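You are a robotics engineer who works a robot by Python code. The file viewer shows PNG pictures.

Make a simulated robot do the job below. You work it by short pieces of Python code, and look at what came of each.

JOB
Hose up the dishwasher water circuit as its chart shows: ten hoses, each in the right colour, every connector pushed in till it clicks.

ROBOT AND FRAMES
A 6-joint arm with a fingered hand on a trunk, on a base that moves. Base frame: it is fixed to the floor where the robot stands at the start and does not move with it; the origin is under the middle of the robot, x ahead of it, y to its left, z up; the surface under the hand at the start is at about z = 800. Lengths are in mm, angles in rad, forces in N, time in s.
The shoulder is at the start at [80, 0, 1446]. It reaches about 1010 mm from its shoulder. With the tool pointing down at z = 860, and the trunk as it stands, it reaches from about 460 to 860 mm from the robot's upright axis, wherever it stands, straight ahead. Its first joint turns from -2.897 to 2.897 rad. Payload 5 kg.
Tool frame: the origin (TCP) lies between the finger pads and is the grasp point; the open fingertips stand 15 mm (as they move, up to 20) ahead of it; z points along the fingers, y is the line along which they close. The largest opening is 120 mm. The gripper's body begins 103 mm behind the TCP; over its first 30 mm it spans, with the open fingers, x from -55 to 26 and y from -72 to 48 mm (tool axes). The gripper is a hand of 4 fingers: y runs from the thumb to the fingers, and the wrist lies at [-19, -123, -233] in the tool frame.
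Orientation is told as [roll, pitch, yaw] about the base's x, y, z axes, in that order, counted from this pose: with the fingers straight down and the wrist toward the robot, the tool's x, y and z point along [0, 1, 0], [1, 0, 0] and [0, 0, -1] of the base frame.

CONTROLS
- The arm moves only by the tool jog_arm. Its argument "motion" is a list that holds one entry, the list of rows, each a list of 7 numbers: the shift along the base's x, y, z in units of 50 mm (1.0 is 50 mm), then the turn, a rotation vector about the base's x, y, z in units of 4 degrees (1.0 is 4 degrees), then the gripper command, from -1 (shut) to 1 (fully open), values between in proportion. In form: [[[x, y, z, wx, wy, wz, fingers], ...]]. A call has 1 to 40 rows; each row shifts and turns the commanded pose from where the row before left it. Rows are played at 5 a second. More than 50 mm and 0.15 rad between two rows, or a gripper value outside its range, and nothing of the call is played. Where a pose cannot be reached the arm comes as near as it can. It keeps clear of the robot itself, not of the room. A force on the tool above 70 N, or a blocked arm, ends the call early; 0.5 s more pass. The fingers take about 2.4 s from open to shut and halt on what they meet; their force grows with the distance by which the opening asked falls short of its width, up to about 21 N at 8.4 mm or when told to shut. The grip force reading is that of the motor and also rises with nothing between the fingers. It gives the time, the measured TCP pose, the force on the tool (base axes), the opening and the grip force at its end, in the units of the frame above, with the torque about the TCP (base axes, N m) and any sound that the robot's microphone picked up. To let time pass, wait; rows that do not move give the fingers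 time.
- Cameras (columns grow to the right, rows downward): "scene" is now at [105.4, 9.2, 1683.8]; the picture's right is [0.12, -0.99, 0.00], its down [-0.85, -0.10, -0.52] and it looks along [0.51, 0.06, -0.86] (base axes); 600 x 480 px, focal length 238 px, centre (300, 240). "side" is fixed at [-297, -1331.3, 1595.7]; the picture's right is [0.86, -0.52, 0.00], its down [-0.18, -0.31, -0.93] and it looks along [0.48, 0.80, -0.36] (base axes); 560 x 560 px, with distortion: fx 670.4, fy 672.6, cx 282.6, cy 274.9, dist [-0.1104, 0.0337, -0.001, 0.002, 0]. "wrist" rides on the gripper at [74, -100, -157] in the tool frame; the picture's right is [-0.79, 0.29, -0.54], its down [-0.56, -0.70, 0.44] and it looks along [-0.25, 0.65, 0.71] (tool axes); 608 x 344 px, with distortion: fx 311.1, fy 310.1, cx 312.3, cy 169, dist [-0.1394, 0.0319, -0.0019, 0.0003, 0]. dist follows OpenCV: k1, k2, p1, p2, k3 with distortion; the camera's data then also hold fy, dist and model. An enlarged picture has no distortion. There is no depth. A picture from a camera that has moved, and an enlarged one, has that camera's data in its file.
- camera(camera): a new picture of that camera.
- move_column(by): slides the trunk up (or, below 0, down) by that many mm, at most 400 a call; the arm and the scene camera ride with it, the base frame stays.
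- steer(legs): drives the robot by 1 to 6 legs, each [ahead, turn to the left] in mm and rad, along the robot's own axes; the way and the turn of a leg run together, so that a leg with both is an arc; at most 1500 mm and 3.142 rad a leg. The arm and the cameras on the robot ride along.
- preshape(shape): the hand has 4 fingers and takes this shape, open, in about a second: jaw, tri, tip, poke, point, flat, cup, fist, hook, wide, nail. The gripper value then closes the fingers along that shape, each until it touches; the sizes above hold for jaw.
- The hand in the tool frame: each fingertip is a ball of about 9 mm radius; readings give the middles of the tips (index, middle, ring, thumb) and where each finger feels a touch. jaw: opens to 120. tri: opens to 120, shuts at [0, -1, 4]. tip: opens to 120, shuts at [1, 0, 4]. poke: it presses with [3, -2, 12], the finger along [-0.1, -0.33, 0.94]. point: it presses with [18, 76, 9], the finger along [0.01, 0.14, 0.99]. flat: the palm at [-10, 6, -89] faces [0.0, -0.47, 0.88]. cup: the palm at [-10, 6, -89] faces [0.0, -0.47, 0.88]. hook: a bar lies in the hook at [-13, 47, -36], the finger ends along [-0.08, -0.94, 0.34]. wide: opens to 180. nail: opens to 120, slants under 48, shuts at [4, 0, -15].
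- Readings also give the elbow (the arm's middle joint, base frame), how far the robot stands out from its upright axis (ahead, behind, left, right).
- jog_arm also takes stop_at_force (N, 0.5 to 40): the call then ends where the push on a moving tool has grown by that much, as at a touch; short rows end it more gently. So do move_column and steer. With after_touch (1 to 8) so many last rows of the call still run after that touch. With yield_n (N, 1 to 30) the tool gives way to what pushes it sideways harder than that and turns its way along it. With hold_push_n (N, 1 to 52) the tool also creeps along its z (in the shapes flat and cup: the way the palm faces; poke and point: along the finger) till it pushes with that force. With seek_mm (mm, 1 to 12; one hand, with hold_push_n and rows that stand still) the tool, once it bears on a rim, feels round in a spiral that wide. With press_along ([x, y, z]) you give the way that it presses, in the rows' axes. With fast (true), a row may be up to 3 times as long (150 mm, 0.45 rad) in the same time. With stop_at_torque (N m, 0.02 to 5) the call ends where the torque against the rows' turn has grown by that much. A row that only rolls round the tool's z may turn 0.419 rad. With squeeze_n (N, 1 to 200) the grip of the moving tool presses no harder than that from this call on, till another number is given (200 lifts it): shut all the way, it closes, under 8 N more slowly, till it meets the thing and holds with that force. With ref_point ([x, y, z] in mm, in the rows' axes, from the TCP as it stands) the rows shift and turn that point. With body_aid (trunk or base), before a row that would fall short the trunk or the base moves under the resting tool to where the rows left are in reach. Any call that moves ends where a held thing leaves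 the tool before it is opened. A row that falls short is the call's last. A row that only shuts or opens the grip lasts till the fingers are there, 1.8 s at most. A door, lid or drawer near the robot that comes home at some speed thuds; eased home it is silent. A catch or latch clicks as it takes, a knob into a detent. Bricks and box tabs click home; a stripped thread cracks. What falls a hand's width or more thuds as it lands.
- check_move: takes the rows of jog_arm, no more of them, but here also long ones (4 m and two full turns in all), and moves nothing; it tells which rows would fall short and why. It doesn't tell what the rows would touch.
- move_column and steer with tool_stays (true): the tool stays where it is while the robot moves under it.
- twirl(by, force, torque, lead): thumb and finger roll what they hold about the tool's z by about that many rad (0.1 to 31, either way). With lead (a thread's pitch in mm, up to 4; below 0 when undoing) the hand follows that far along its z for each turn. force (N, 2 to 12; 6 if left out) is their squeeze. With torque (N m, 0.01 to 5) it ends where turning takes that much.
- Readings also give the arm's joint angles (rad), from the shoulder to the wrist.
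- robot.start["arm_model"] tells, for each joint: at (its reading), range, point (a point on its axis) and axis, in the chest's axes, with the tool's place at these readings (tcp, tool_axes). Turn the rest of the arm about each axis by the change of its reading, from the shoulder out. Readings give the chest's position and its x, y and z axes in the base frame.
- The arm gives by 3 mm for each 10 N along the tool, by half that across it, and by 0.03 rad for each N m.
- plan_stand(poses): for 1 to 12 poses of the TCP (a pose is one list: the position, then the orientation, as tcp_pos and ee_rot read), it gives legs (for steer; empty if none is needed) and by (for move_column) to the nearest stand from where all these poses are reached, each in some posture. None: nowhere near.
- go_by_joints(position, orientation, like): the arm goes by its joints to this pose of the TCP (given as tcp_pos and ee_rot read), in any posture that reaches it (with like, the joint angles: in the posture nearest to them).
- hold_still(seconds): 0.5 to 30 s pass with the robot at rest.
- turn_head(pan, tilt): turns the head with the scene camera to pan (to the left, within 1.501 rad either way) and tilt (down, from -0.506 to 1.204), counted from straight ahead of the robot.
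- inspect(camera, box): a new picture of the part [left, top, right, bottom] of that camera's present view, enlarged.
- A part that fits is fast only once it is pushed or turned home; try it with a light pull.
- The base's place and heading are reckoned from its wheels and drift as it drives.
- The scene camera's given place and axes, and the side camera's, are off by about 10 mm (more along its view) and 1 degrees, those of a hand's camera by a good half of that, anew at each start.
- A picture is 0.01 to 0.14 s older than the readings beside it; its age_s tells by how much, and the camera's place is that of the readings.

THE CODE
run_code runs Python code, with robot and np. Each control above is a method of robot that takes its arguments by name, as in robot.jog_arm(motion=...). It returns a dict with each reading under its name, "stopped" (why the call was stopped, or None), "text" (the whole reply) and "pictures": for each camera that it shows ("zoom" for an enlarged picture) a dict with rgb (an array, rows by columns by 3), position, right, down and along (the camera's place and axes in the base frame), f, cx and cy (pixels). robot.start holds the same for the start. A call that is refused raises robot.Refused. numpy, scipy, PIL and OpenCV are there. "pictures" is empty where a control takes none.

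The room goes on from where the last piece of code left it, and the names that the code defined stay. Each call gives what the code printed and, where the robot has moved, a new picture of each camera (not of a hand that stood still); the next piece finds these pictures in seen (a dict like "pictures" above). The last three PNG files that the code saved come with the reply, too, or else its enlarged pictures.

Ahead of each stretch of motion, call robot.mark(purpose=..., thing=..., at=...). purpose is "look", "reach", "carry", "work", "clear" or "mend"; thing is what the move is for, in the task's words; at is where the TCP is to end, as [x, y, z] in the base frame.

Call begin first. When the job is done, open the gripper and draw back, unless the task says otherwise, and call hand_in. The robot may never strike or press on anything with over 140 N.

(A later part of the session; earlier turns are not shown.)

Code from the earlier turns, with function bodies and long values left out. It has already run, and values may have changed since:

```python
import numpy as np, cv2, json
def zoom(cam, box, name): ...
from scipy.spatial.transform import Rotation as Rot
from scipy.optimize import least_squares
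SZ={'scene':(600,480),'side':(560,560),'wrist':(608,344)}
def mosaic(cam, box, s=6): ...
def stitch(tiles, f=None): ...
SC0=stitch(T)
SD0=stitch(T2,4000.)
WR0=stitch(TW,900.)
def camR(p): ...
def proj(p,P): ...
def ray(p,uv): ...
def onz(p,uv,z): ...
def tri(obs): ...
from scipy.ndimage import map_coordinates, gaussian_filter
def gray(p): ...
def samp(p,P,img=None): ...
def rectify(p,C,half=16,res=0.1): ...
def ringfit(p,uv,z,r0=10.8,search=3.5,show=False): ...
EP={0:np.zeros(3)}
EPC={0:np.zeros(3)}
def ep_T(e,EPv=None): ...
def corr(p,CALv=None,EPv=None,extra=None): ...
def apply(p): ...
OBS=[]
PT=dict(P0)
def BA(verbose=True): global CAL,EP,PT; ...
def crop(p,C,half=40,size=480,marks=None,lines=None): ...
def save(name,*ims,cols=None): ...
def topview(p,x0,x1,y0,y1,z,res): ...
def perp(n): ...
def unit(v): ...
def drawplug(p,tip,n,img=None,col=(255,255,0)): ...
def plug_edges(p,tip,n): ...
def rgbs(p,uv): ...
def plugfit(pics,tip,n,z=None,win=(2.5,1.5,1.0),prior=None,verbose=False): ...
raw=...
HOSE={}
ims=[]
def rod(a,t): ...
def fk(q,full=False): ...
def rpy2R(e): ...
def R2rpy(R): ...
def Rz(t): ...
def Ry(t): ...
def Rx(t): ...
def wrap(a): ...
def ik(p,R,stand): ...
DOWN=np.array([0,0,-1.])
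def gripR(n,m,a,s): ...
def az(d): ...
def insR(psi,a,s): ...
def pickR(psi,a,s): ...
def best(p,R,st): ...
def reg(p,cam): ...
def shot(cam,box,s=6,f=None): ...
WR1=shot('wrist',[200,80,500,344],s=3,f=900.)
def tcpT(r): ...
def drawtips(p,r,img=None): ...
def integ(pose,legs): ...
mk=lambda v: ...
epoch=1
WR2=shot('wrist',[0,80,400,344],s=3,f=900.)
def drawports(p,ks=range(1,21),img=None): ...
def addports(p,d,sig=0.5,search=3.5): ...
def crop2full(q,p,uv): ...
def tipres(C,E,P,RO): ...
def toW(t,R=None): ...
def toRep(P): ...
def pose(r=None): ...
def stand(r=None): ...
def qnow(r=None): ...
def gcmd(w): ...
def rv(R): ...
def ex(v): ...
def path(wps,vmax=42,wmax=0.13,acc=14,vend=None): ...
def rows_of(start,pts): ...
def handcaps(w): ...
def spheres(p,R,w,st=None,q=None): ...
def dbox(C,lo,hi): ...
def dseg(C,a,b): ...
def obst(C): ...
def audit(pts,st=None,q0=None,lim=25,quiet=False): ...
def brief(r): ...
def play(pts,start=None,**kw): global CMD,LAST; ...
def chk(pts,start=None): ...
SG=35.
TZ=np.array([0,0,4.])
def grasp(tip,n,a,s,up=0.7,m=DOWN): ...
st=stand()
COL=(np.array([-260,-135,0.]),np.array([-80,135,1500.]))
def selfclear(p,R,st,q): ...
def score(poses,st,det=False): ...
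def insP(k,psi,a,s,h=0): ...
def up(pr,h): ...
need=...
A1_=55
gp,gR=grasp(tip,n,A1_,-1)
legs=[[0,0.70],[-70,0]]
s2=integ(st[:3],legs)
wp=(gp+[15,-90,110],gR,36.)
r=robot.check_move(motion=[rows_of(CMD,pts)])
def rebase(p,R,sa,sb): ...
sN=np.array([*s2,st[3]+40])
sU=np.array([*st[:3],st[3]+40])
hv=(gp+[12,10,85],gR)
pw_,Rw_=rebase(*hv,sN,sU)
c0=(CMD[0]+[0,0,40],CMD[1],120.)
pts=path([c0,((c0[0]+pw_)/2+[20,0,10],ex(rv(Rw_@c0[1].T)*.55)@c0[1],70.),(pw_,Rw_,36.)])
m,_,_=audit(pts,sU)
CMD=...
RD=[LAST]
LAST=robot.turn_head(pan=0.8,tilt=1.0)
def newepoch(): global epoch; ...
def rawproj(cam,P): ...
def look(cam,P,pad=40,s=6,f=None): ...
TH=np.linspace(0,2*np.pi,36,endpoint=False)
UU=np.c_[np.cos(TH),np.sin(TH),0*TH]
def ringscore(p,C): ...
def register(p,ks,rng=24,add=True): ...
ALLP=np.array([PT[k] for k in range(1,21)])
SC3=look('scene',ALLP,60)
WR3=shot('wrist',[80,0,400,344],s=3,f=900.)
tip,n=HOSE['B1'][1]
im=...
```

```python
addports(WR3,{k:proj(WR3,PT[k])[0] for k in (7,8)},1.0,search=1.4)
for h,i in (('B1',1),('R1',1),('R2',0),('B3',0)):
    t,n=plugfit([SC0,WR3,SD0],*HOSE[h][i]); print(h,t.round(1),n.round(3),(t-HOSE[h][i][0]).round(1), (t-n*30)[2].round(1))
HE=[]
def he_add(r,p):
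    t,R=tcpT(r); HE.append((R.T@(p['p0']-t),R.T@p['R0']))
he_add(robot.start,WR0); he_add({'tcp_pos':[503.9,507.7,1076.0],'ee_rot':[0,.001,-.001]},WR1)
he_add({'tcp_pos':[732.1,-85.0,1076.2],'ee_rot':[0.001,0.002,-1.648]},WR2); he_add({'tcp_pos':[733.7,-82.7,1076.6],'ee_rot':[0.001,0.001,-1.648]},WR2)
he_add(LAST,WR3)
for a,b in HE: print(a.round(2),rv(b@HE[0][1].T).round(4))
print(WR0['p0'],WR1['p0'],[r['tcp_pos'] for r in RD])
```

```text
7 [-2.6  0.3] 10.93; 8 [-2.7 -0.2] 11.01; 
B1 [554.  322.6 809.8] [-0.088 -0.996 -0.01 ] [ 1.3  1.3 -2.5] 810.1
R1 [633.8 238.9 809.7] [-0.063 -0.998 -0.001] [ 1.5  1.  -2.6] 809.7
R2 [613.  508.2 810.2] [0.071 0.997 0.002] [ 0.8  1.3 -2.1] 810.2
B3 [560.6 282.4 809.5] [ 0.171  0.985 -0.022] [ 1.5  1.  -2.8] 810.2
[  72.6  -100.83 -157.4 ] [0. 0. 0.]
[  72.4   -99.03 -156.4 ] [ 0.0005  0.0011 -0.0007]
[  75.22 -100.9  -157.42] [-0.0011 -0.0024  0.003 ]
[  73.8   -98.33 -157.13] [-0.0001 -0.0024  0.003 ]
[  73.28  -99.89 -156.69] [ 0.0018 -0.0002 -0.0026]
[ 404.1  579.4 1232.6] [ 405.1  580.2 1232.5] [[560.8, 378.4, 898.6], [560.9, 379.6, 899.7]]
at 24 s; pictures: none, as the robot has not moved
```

```python
res=BA()
print(PT[1].round(1),PT[2].round(1))
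for h,i in (('B1',1),('R1',1),('R2',0),('B3',0)):
    t,n=plugfit([SC0,WR3,SD0],*HOSE[h][i]); print(h,(t-n*30).round(1))
ZP=810.2; ZT=ZP-10.5
for h,l in raw.items():
    for i,(p,a,b) in enumerate(l):
        t=onz(p,a,ZP); r=onz(p,b,ZP); n=unit(t-r); t=(t+r)/2+n*26.7
        HOSE[h][i]=plugfit([p],t,n,z=ZP)
HE_t=np.mean([a for a,b in HE],0); HE_R=Rot.from_matrix([b for a,b in HE]).mean().as_matrix()
def campose(r=None):
    p=(r['pictures']['wrist'] if r and 'wrist' in r.get('pictures',{}) else robot.camera(camera='wrist')['pictures']['wrist'])
    R=camR(p)@HE_R.T; return toW(np.array(p['position'])-R@HE_t,R)
def curpose():
    a,Ra=pose(); b,Rb=campose(LAST); return (a+b)/2,ex(rv(Rb@Ra.T)/2)@Ra
print(pose()[0],campose()[0])
CMD=(*curpose(),36.)
tip,n=HOSE['B1'][1]; gp,gR=grasp(tip,n,A1_,-1,up=0.8); print(gp)
pts=path([CMD,(gp+[0,0,30],gR,36.),(gp,gR,36.)],vmax=25,vend=5); audit(pts)
robot.mark(purpose='reach',thing='blue hose for 1-2',at=toRep(gp).round().tolist())
play(pts); print(campose(LAST)[0]-gp)
def views(P,pad=45,size=620,cams=('wrist','side','scene')):
    return [look(c,P,pad*1.1,s=(3 if c=='wrist' else 6)) for c in cams]
V=views(tip-n*30)
save('t.png',*[drawtips(q,LAST,drawplug(q,tip,n)) for q in [crop(v,tip-n*30,45,600) for v in V]])
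```

```text
cost 7.998785126097146
side [0.27 0.28 0.2 ] [ 3.1 -0.2  7.2]
scene [-0.08 -0.89 -0.02] [  3.   -0.4 -12.1]
wrist [0.1  0.1  0.75] [-0.7  0.3 -2.1]
{0: array([0., 0., 0.]), 1: array([ 8.86560e+00, -1.07247e+01, -1.06000e-02]), 2: array([ 9.62760e+00, -1.07985e+01, -1.40000e-03])}
[917.2 592.2 893.1] [777.5 602.9 865.2]
B1 [556.6 351.8 810.3]
R1 [635.3 268.4 810.4]
R2 [610.5 477.1 811.5]
B3 [555.6 252.2 810.3]
[570.33731456 368.32404193 899.7       ] [570.21993154 368.2256007  899.14095723]
[557.23070404 358.8760354  814.27892036]
rows 7 min margin 0.43 at 0 max dq 0.06 q end [-1.25 -0.49  1.9  -0.84 -1.07  0.48]
{'table': (1.8, 'thumb', 6)}
t 25.7 tcp [557.8 361.  817. ] F [0.0, 3.0, 8.7] M [0.09, 0.35, -0.18] w 35.2 gf 0.0 stopped None
   fingertips: [[0.7, 27.1, 4.3], [-12.6, -4.2, -55.3], [-32.7, -8.3, -64.4], [-1.4, -27.6, 2.7]]
   joints allow a turn about the tool's z of: [1.571, -0.349]
   err [0.6 2.2 2.7] [-0.001  0.004  0.002]
[0.74397414 0.47010853 2.16116496]
at 26 s; pictures: scene, wrist, side, t.png
```

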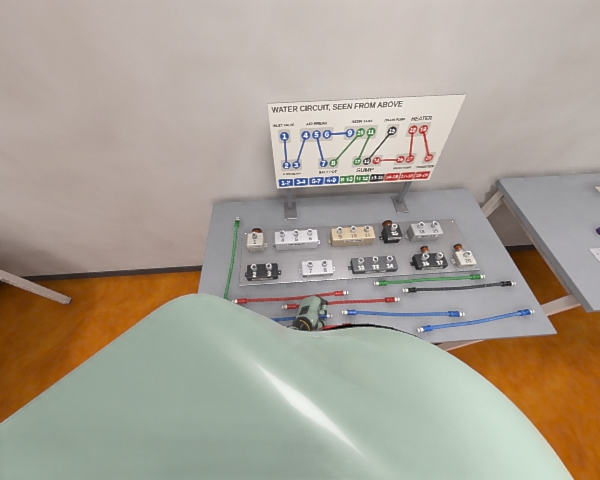

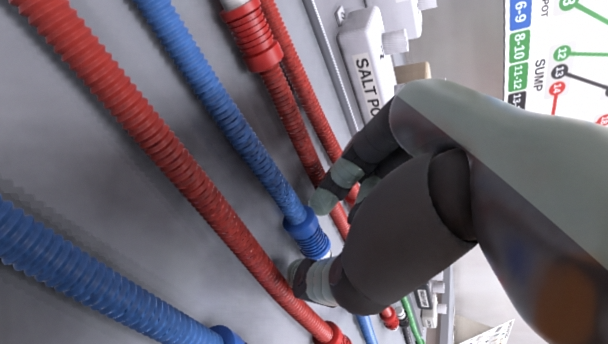

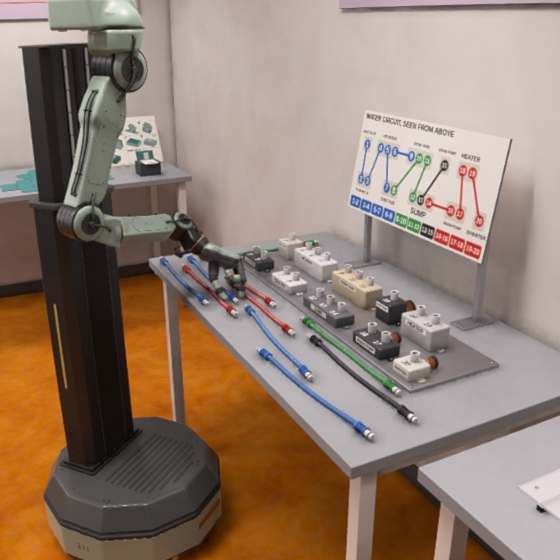

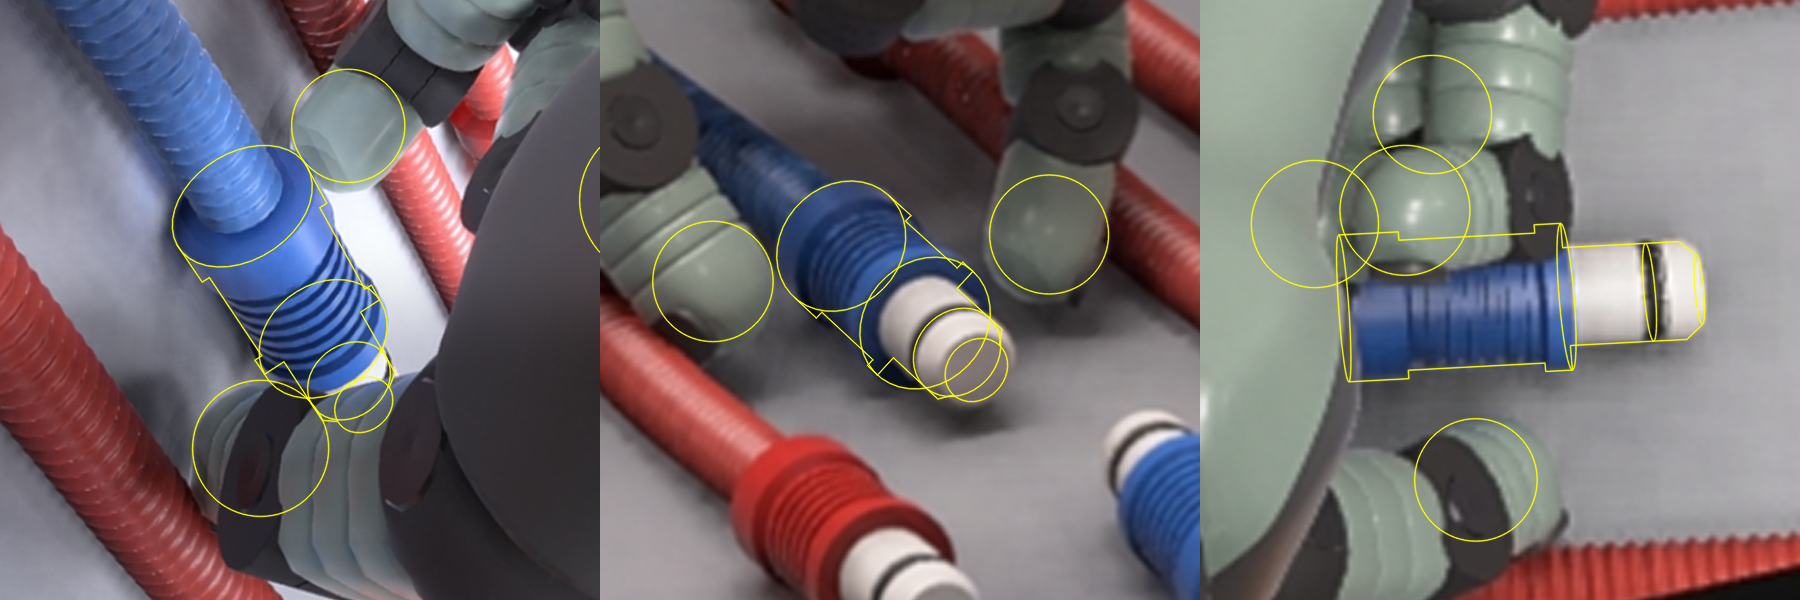

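```python
play([(gp+[0,0,.5],gR,0.)]+[(gp+[0,0,.5],gR,0.)]*2)
V=views(tip-n*30)
t_,n_=plugfit(V,tip,n); print(t_,n_)
save('t.png',*[drawtips(q,LAST,drawplug(q,t_,n_)) for q in [crop(v,tip-n*30,45,600) for v in V]])
```

```text
t 27.7 tcp [557.7 358.  818.1] F [0.8, -2.9, 6.6] M [-0.09, -0.16, -0.03] w 10.6 gf 21.4 stopped None
   mean force: [0.79, -2.54, 6.55]
   fingertips: [[4.1, 16.2, 5.2], [-11.2, -4.2, -66.5], [-33.5, -6.8, -74.3], [-0.9, -15.1, 3.4]]
   touch: [[3.4, 12.8, 9.1], -, -, [-0.1, -8.9, 4.0]]
   joints allow a turn about the tool's z of: [1.571, -0.349]
   err [ 0.5 -0.8  3.3] [-0.004 -0.011 -0.001]
[557.24234472 321.48488787 810.8576746 ] [-0.00626185 -0.9995776  -0.02837964]
at 28 s; pictures: scene, wrist, side, t.png
```

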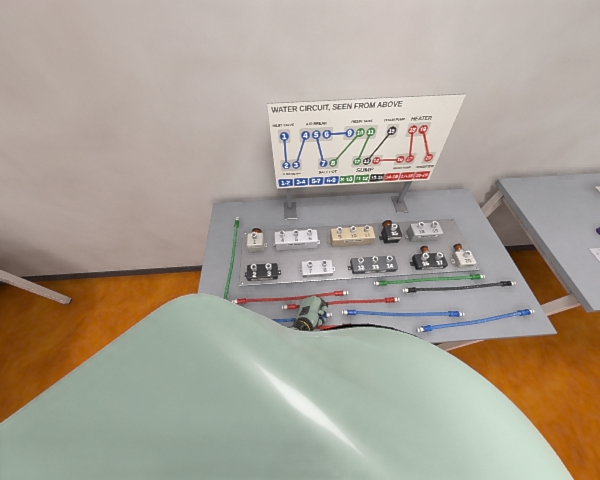

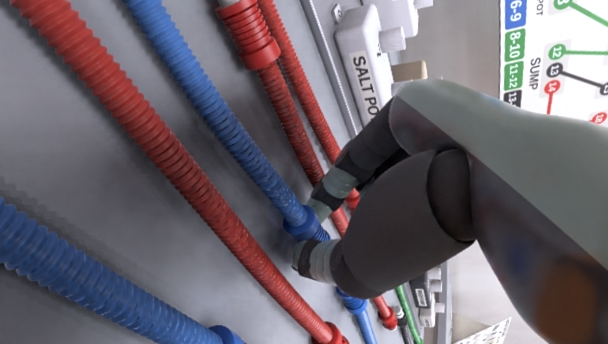

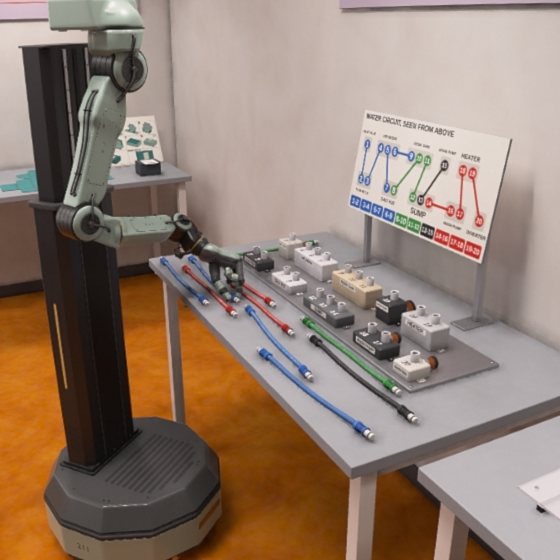

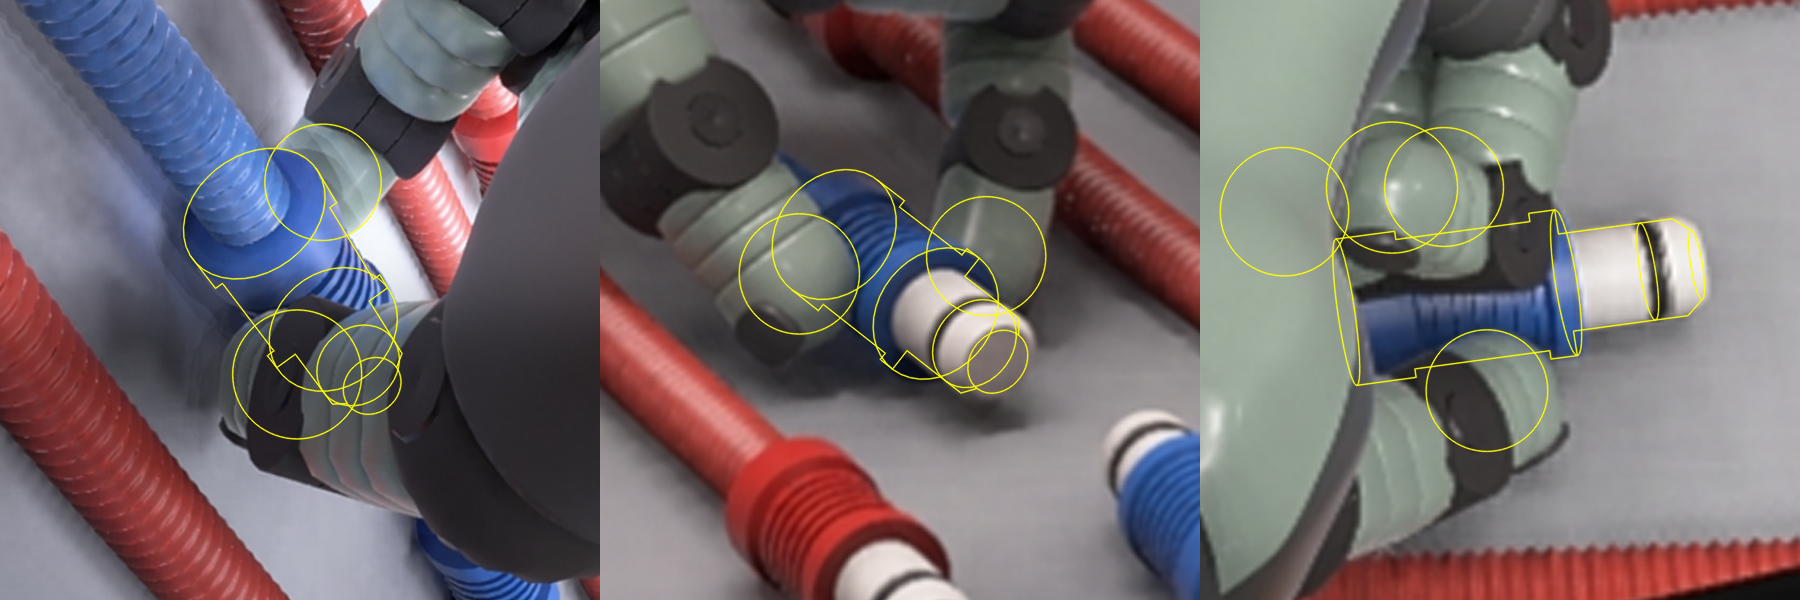

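```python
def plugR(psi,pitch,a,s):
    """hand orientation for a plug whose nose is pitched down by pitch degrees, towards azimuth psi"""
    t=np.radians(pitch); n=az(psi)*np.cos(t)+DOWN*np.sin(t); m=DOWN*np.cos(t)-az(psi)*np.sin(t); return gripR(n,m,np.radians(a),s)
psi0=np.degrees(np.arctan2(n[1],n[0])); print(psi0)
w1=(gp+[3,-10,45],plugR(psi0,5,A1_,-1),0.); w2=(np.array([640,285,975.]),plugR(-85,40,A1_,-1),0.)
pts=path([CMD,w1,w2],vmax=30); m,_,_=audit(pts); print(min(selfclear(p,R,stand(),best(p,R,stand())[1]) for p,R,w in pts))
if m>0.03:
    robot.mark(purpose='carry',thing='blue hose to port 1',at=toRep(PT[1]+[0,0,15]).round().tolist())
    play(pts)
    p,R=curpose(); NT=np.array([-np.sin(np.radians(A1_)),0,np.cos(np.radians(A1_))]); n_=R@NT; t_=p+R@TZ+n_*SG
    V=views(t_-n_*30,60)
    t2_,n2_=plugfit(V,t_,n_,win=(4,2.5,1.5,1)); print(R.T@(t2_-p),R.T@n2_,NT)
    S=look('side',[p,[600,780,810]],50,s=4)
    save('t.png',*[drawplug(q,t2_,n2_) for q in [crop(v,t_-n_*30,55,500) for v in V]],S,cols=3)
```

```text
-95.31382567411369
rows 9 min margin 0.27 at 5 max dq 0.27 q end [-0.25 -0.1   2.17  0.5  -1.62 -0.62]
{'table': (10.9, 'thumb', 0)}
-11.64757822018516
t 28.8 tcp [562.6 345.8 869.1] F [-0.2, -0.5, -0.1] M [-0.01, 0.01, 0.02] w 10.7 gf 9.6 stopped None
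   fingertips: [[1.6, 16.1, 4.6], [-10.3, -2.8, -71.0], [-32.8, -5.7, -78.5], [2.2, -17.8, 3.9]]
   touch: [[2.6, 9.6, 6.2], -, -, [2.1, -10.2, 5.3]]
   out of reach, approached as far as the arm can: row 3 (row 3: the arm would meet the robot's body; short by 5.0 mm and 0.017 rad)
   joints allow a turn about the tool's z of: [1.571, 0.0]
   err [ -77.4   60.8 -105.9] [-0.588  0.001 -0.172]
[-27.29070749  -2.5290099   25.59534965] [-0.82225679 -0.02430267  0.56859753] [-0.81915204  0.          0.57357644]
at 29 s; pictures: scene, wrist, side, t.png
```

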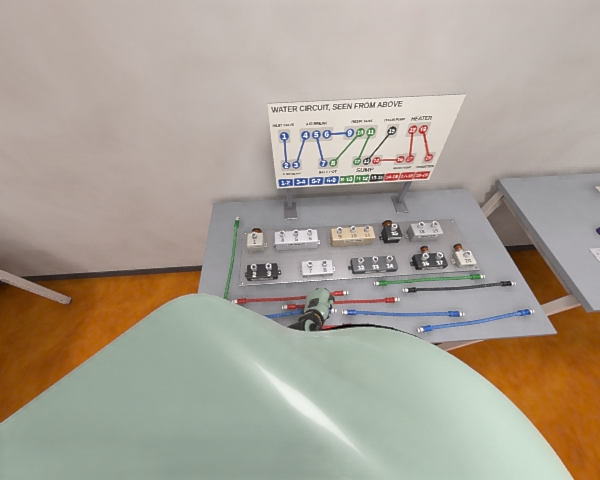

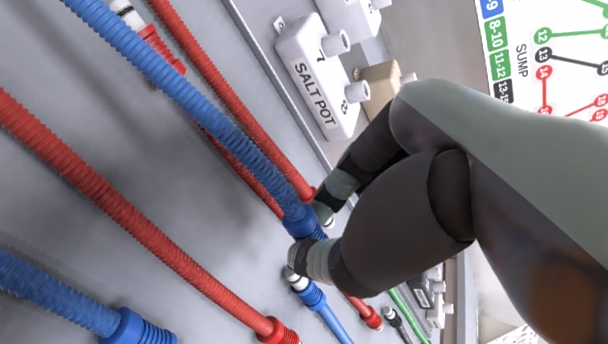

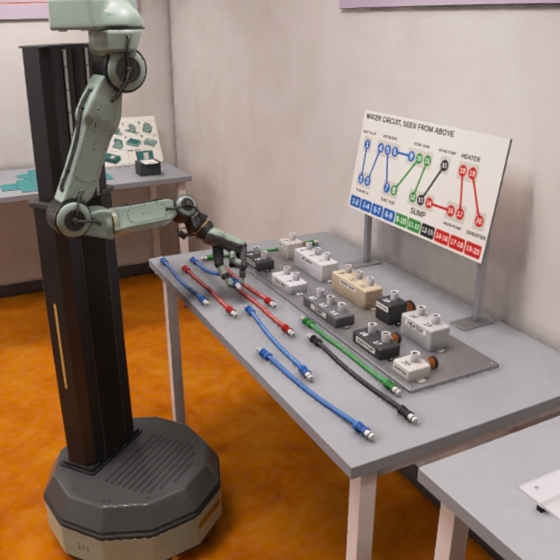

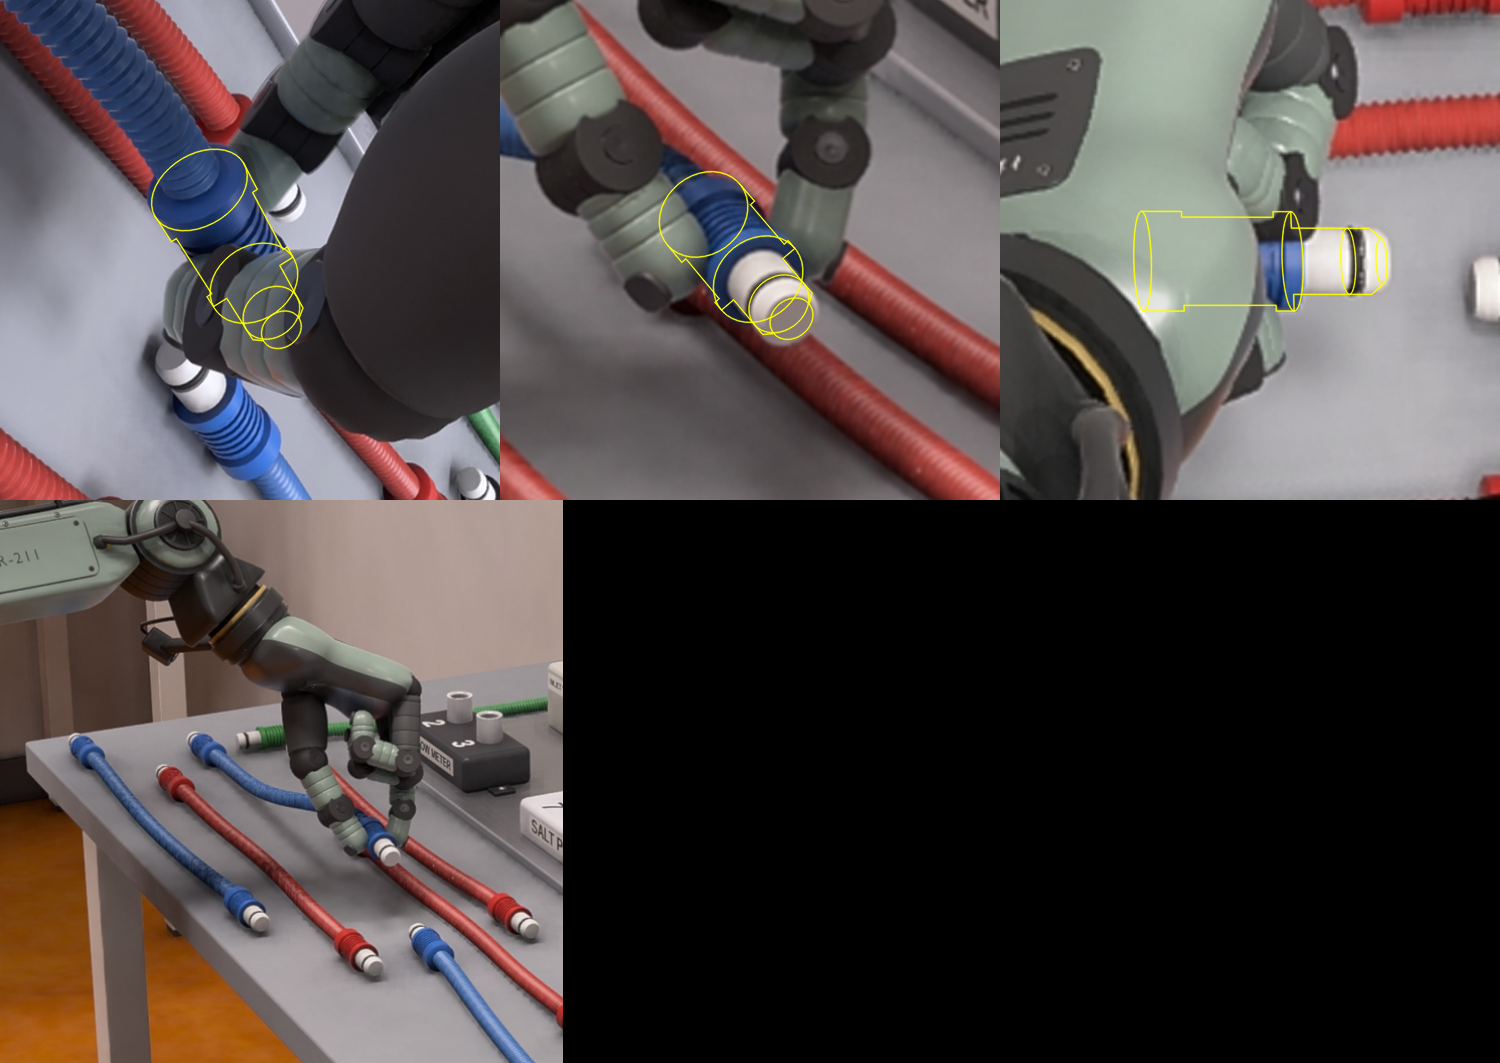

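```python
def audit(pts,st=None,q0=None,lim=25,quiet=False):
    st=stand() if st is None else st; q=qnow() if q0 is None else q0; worst={}; ms=[]; dq=0
    for i,(p,R,w) in enumerate(pts):
        s=ik(p,R,st)
        if not s: ms.append(-9); qq=None
        else:
            qq,m=min(s,key=lambda x:np.abs(x[0]-q)[3:].sum()); ms.append(m); dq=max(dq,np.abs(qq-q).max()); q=qq
        C,r,nm=spheres(p,R,w,st,qq); o=obst(C); o['column']=dbox((C-[st[0],st[1],0])@Rz(st[2]),*COL)
        for k,d in o.items():
            d=d-r; j=d.argmin()
            if d[j]<worst.get(k,(1e9,))[0]: worst[k]=(round(float(d[j]),1),nm[j],i)
    if not quiet:
        print('rows',len(pts),'min margin %.2f at %d'%(min(ms),int(np.argmin(ms))),'max dq %.2f'%dq,'q end',q.round(2)); print({k:v for k,v in worst.items() if v[0]<lim})
    return min(ms),worst,q
def play(pts,start=None,check=True,**kw):
    global LAST,CMD
    start=start or CMD; rows=rows_of(start,pts); short=False
    if check:
        tx=robot.check_move(motion=[rows[:40]])['text']
        if 'every row is in reach' not in tx: print('NOT PLAYED:',tx); raise RuntimeError('not in reach')
    for i in range(0,len(rows),40):
        LAST=robot.jog_arm(motion=[rows[i:i+40]],**kw); short='out of reach' in LAST['text']
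        if LAST['stopped'] or short: break
    brief(LAST); p,R=curpose()
    if 'wrist' in LAST['pictures']:
        q=LAST['pictures']['wrist']; t_,R_=tcpT(LAST); HE.append((R_.T@(q['position']-t_),R_.T@camR(q)))
    if LAST['stopped'] or short or any(k in kw for k in ('hold_push_n','yield_n')): CMD=(p,R,pts[-1][2])
    else:
        CMD=pts[-1]; print('   err',(p-CMD[0]).round(1),rv(R@CMD[1].T).round(3))
    if short: raise RuntimeError('fell short')
    return LAST
CMD=(*curpose(),0.)
w1=(np.array([640,325,905.]),plugR(-88,14,A1_,-1),0.); w2=(np.array([765,340,985.]),plugR(-80,45,A1_,-1),0.)
pts=path([CMD,w1,w2],vmax=30); m,wo,_=audit(pts)
play(pts)
def held(a,s,pad=55,cams=('wrist','side','scene'),guess=None):
    p,R=curpose(); NT=np.array([s*np.sin(np.radians(a)),0,np.cos(np.radians(a))]); n_=R@NT; t_=p+R@TZ+n_*SG
    if guess is not None: t_=p+R@guess[0]; n_=R@guess[1]
    V=views(t_-n_*30,pad+5,cams=cams)
    t2_,n2_=plugfit(V,t_,n_,win=(4,2.5,1.5,1)); nt=R.T@n2_
    print('plug in tool',(R.T@(t2_-p)).round(1),nt.round(3),'a=%.1f'%np.degrees(np.arctan2(s*nt[0],nt[2])),'world',t2_.round(1),n2_.round(3))
    return t2_,n2_,V,[drawplug(q,t2_,n2_) for q in [crop(v,t_-n_*30,pad,500) for v in V]]
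t2_,n2_,V,ims=held(A1_,-1)
S=look('side',[CMD[0]+[0,0,60],[560,780,810]],50,s=4)
save('t.png',*ims,S,cols=3)
```

```text
rows 10 min margin 0.42 at 3 max dq 0.18 q end [-0.5   0.14  1.92  0.48 -1.57 -0.44]
{'column': (8.9, 'upper', 1)}
NOT PLAYED: would fall short: row 1, 2, 3, 4, 5, 6, 7, 8, 9, 10 (row 1: the arm would meet the robot's body; short by 9.0 mm and 0.017 rad; another posture of the arm reaches the last pose; with body_aid the robot looks for a place from which the rows are in reach)
fingertips at the last pose, as now bent (base frame): [[771.0, 357.0, 979.0], [756.0, 328.0, 1052.0], [758.0, 305.0, 1056.0], [738.0, 351.0, 981.0]]
Traceback (most recent call last):
  File "code29", line 36, in <module>
    play(pts)
    ~~~~^^^^^
  File "code29", line 21, in play
    if 'every row is in reach' not in tx: print('NOT PLAYED:',tx); raise RuntimeError('not in reach')
                                                                   ^^^^^^^^^^^^^^^^^^^^^^^^^^^^^^^^^^
RuntimeError: not in reach
at 29 s; pictures: scene, wrist, side
```

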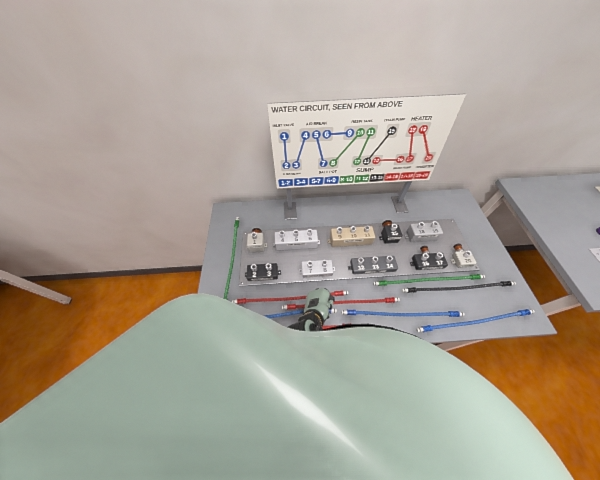

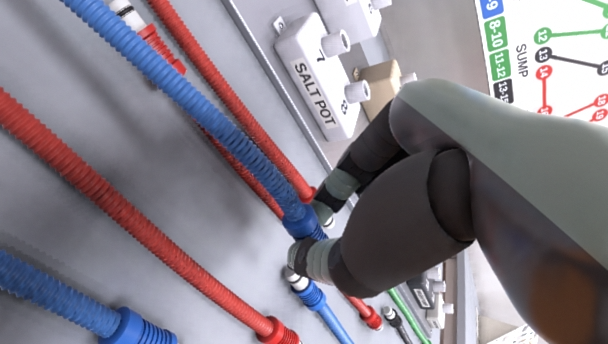

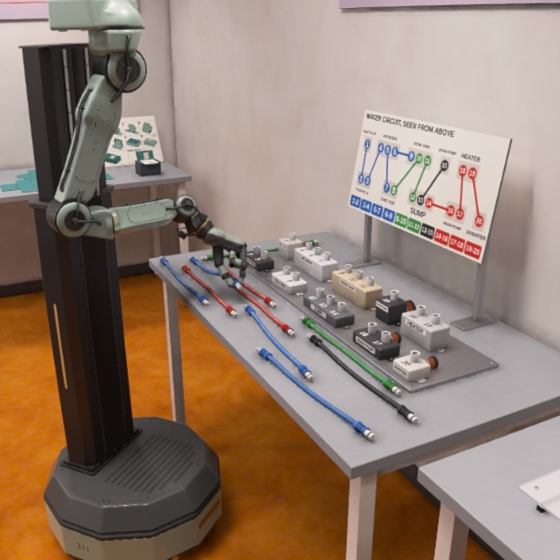

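```python
def held(a,s,pad=55,cams=('wrist','side','scene'),guess=None):
    p,R=curpose(); NT=np.array([s*np.sin(np.radians(a)),0,np.cos(np.radians(a))]); n_=R@NT; t_=p+R@TZ+n_*SG
    if guess is not None: t_=p+R@guess[0]; n_=R@guess[1]
    V=views(t_-n_*30,pad+5,cams=cams)
    t2_,n2_=plugfit(V,t_,n_,win=(4,2.5,1.5,1)); nt=R.T@n2_
    print('plug in tool',(R.T@(t2_-p)).round(1),nt.round(3),'a=%.1f'%np.degrees(np.arctan2(s*nt[0],nt[2])),'world',t2_.round(1),n2_.round(3))
    return t2_,n2_,V,[drawplug(q,t2_,n2_) for q in [crop(v,t_-n_*30,pad,500) for v in V]]
w1=(np.array([650,335,895.]),plugR(-90,8,A1_,-1),0.); w2=(np.array([765,340,985.]),plugR(-80,45,A1_,-1),0.)
w0=(CMD[0]+[25,0,2],CMD[1],0.)
pts=path([CMD,w0,w1,w2],vmax=30); m,wo,_=audit(pts)
play(pts)
t2_,n2_,V,ims=held(A1_,-1)
S=look('side',[CMD[0]+[0,0,60],[560,780,810]],50,s=4)
save('t.png',*ims,S,cols=3)
```

```text
rows 11 min margin 0.43 at 10 max dq 0.17 q end [-0.5   0.14  1.92  0.48 -1.57 -0.44]
{'column': (19.0, 'upper', 0)}
NOT PLAYED: would fall short: row 1, 2, 3, 4, 5, 6, 7, 8, 9, 10, 11 (row 1: the arm would meet the robot's body; short by 4.0 mm and 0.0 rad; another posture of the arm reaches the last pose; with body_aid the robot looks for a place from which the rows are in reach)
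fingertips at the last pose, as now bent (base frame): [[771.0, 357.0, 979.0], [756.0, 328.0, 1052.0], [758.0, 305.0, 1056.0], [738.0, 350.0, 981.0]]
Traceback (most recent call last):
  File "code30", line 12, in <module>
    play(pts)
    ~~~~^^^^^
  File "code29", line 21, in play
    if 'every row is in reach' not in tx: print('NOT PLAYED:',tx); raise RuntimeError('not in reach')
                                                                   ^^^^^^^^^^^^^^^^^^^^^^^^^^^^^^^^^^
RuntimeError: not in reach
at 29 s; pictures: scene, wrist, side
```

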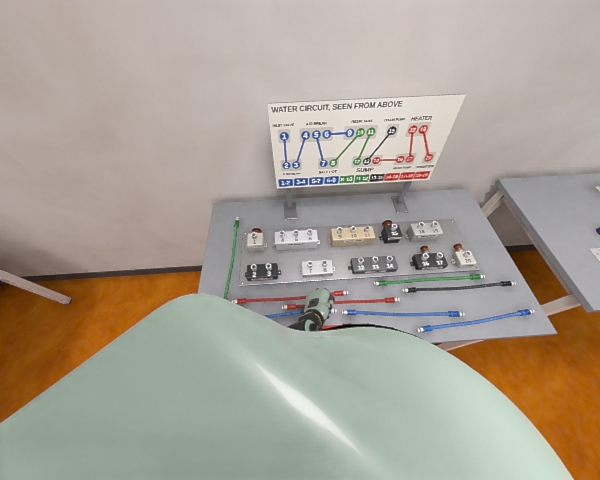

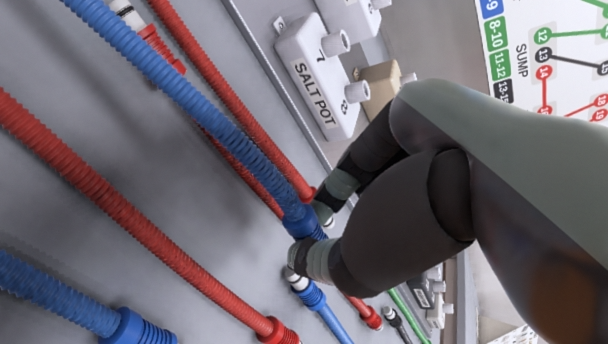

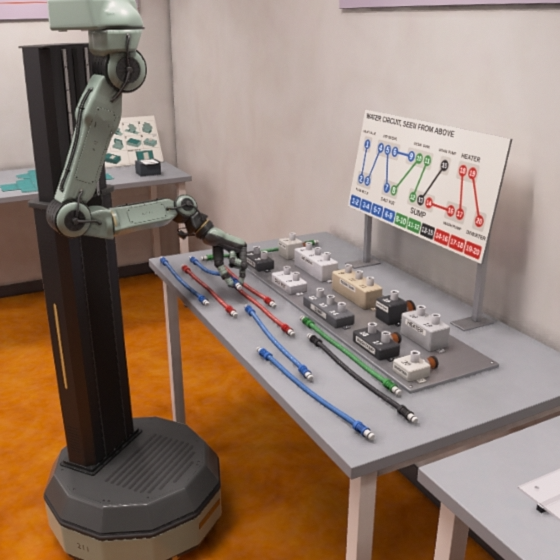

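```python
st=stand(); print(qnow(), selfclear(*CMD[:2],st,qnow()))
for d in ([10,0,0],[25,0,0],[45,0,0],[0,25,0],[0,-25,0],[0,0,-15],[0,0,25],[25,25,0],[25,-25,0],[-20,0,0]):
    p=CMD[0]+d; tx=robot.check_move(motion=[rows_of(CMD,[(p,CMD[1],0)])])['text'].split('\n')[0]
    q=best(p,CMD[1],st)[1]; print(d,round(selfclear(p,CMD[1],st,q),1),q.round(2),tx[:110])
```

```text
[-1.025 -0.536  2.119 -0.592 -1.021  0.162] 15.695720688917831
[10, 0, 0] 19.4 [-1.02 -0.51  2.11 -0.58 -1.03  0.15] would fall short: row 1 (row 1: the arm would meet the robot's body; short by 5.0 mm and 0.0 rad; no clear pos
[25, 0, 0] 26.2 [-1.02 -0.47  2.09 -0.58 -1.05  0.13] would fall short: row 1 (row 1: the arm would meet the robot's body; short by 20.0 mm and 0.0 rad; the last po
[45, 0, 0] 35.8 [-1.01 -0.42  2.06 -0.57 -1.06  0.11] would fall short: row 1 (row 1: the arm would meet the robot's body; short by 41.0 mm and 0.0 rad; the last po
[0, 25, 0] 41.4 [-1.17 -0.52  2.12 -0.66 -1.12  0.29] every row is in reach
[0, -25, 0] -6.2 [-0.88 -0.53  2.12 -0.5  -0.95  0.01] would fall short: row 1 (row 1: the arm would meet the robot's body; short by 25.0 mm and 0.0 rad; no clear po
[0, 0, -15] 16.8 [-1.03 -0.53  2.07 -0.61 -0.99  0.19] every row is in reach
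[0, 0, 25] 15.7 [-1.03 -0.54  2.2  -0.57 -1.09  0.11] every row is in reach
[25, 25, 0] 44.3 [-1.14 -0.46  2.08 -0.64 -1.12  0.25] every row is in reach
[25, -25, 0] 10.3 [-0.89 -0.47  2.09 -0.5  -0.98 -0.  ] would fall short: row 1 (row 1: the arm would meet the robot's body; short by 35.0 mm and 0.0 rad; no clear po
[-20, 0, 0] 14.0 [-1.04 -0.58  2.14 -0.61 -1.01  0.19] every row is in reach
at 29 s; pictures: scene, wrist, side
```

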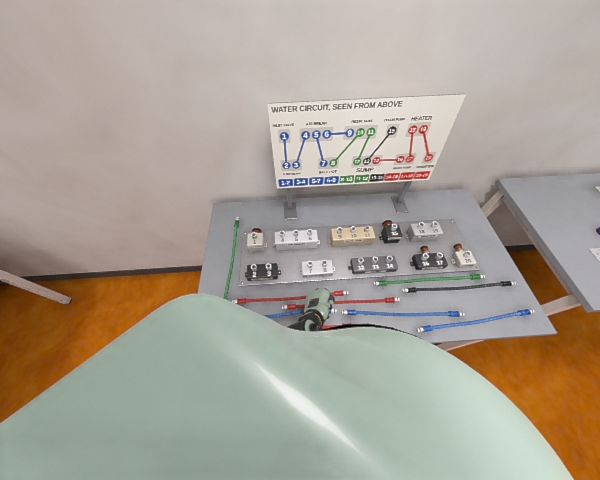

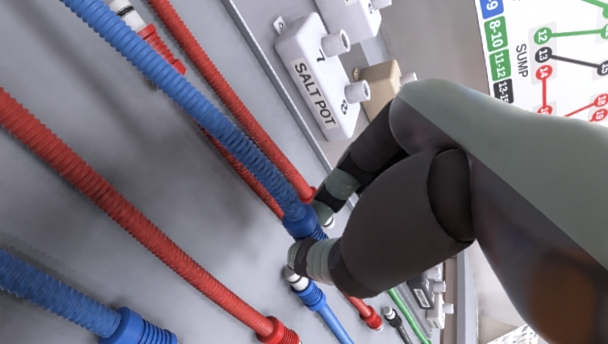

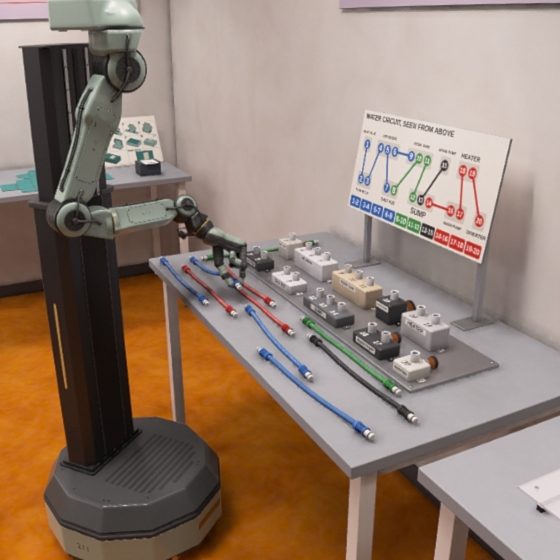

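```python
w0=(CMD[0]+[28,20,8],CMD[1],0.)
w1=(np.array([680,372,915.]),plugR(-90,12,A1_,-1),0.); w2=(np.array([780,370,985.]),plugR(-80,45,A1_,-1),0.)
pts=path([CMD,w0,w1,w2],vmax=30); m,wo,_=audit(pts,lim=45)
play(pts)
t2_,n2_,V,ims=held(A1_,-1)
S=look('side',[CMD[0]+[0,0,60],[560,780,810]],50,s=4)
save('t.png',*ims,S,cols=3)
```

```text
rows 12 min margin 0.45 at 0 max dq 0.18 q end [-0.58  0.14  1.91  0.44 -1.54 -0.38]
{'column': (23.0, 'upper', 0)}
t 31.9 tcp [779.7 369.4 985.1] F [0.1, 1.8, 0.0] M [-0.02, -0.01, 0.0] w 10.8 gf 8.9 stopped None
   fingertips: [[1.6, 16.1, 4.6], [-10.3, -2.8, -71.0], [-32.8, -5.7, -78.5], [0.8, -16.6, 4.0]]
   touch: [[2.4, 10.1, 5.9], -, -, [1.2, -9.6, 4.7]]
   joints allow a turn about the tool's z of: [1.571, -1.222]
   err [-0.2 -1.4  1.2] [ 0.004 -0.004  0.005]
plug in tool [-26.7   0.5  24.7] [-0.787  0.12   0.606] a=52.4 world [784.3 347.2 957.2] [ 0.241 -0.634 -0.735]
at 33 s; pictures: scene, wrist, side, t.png
```

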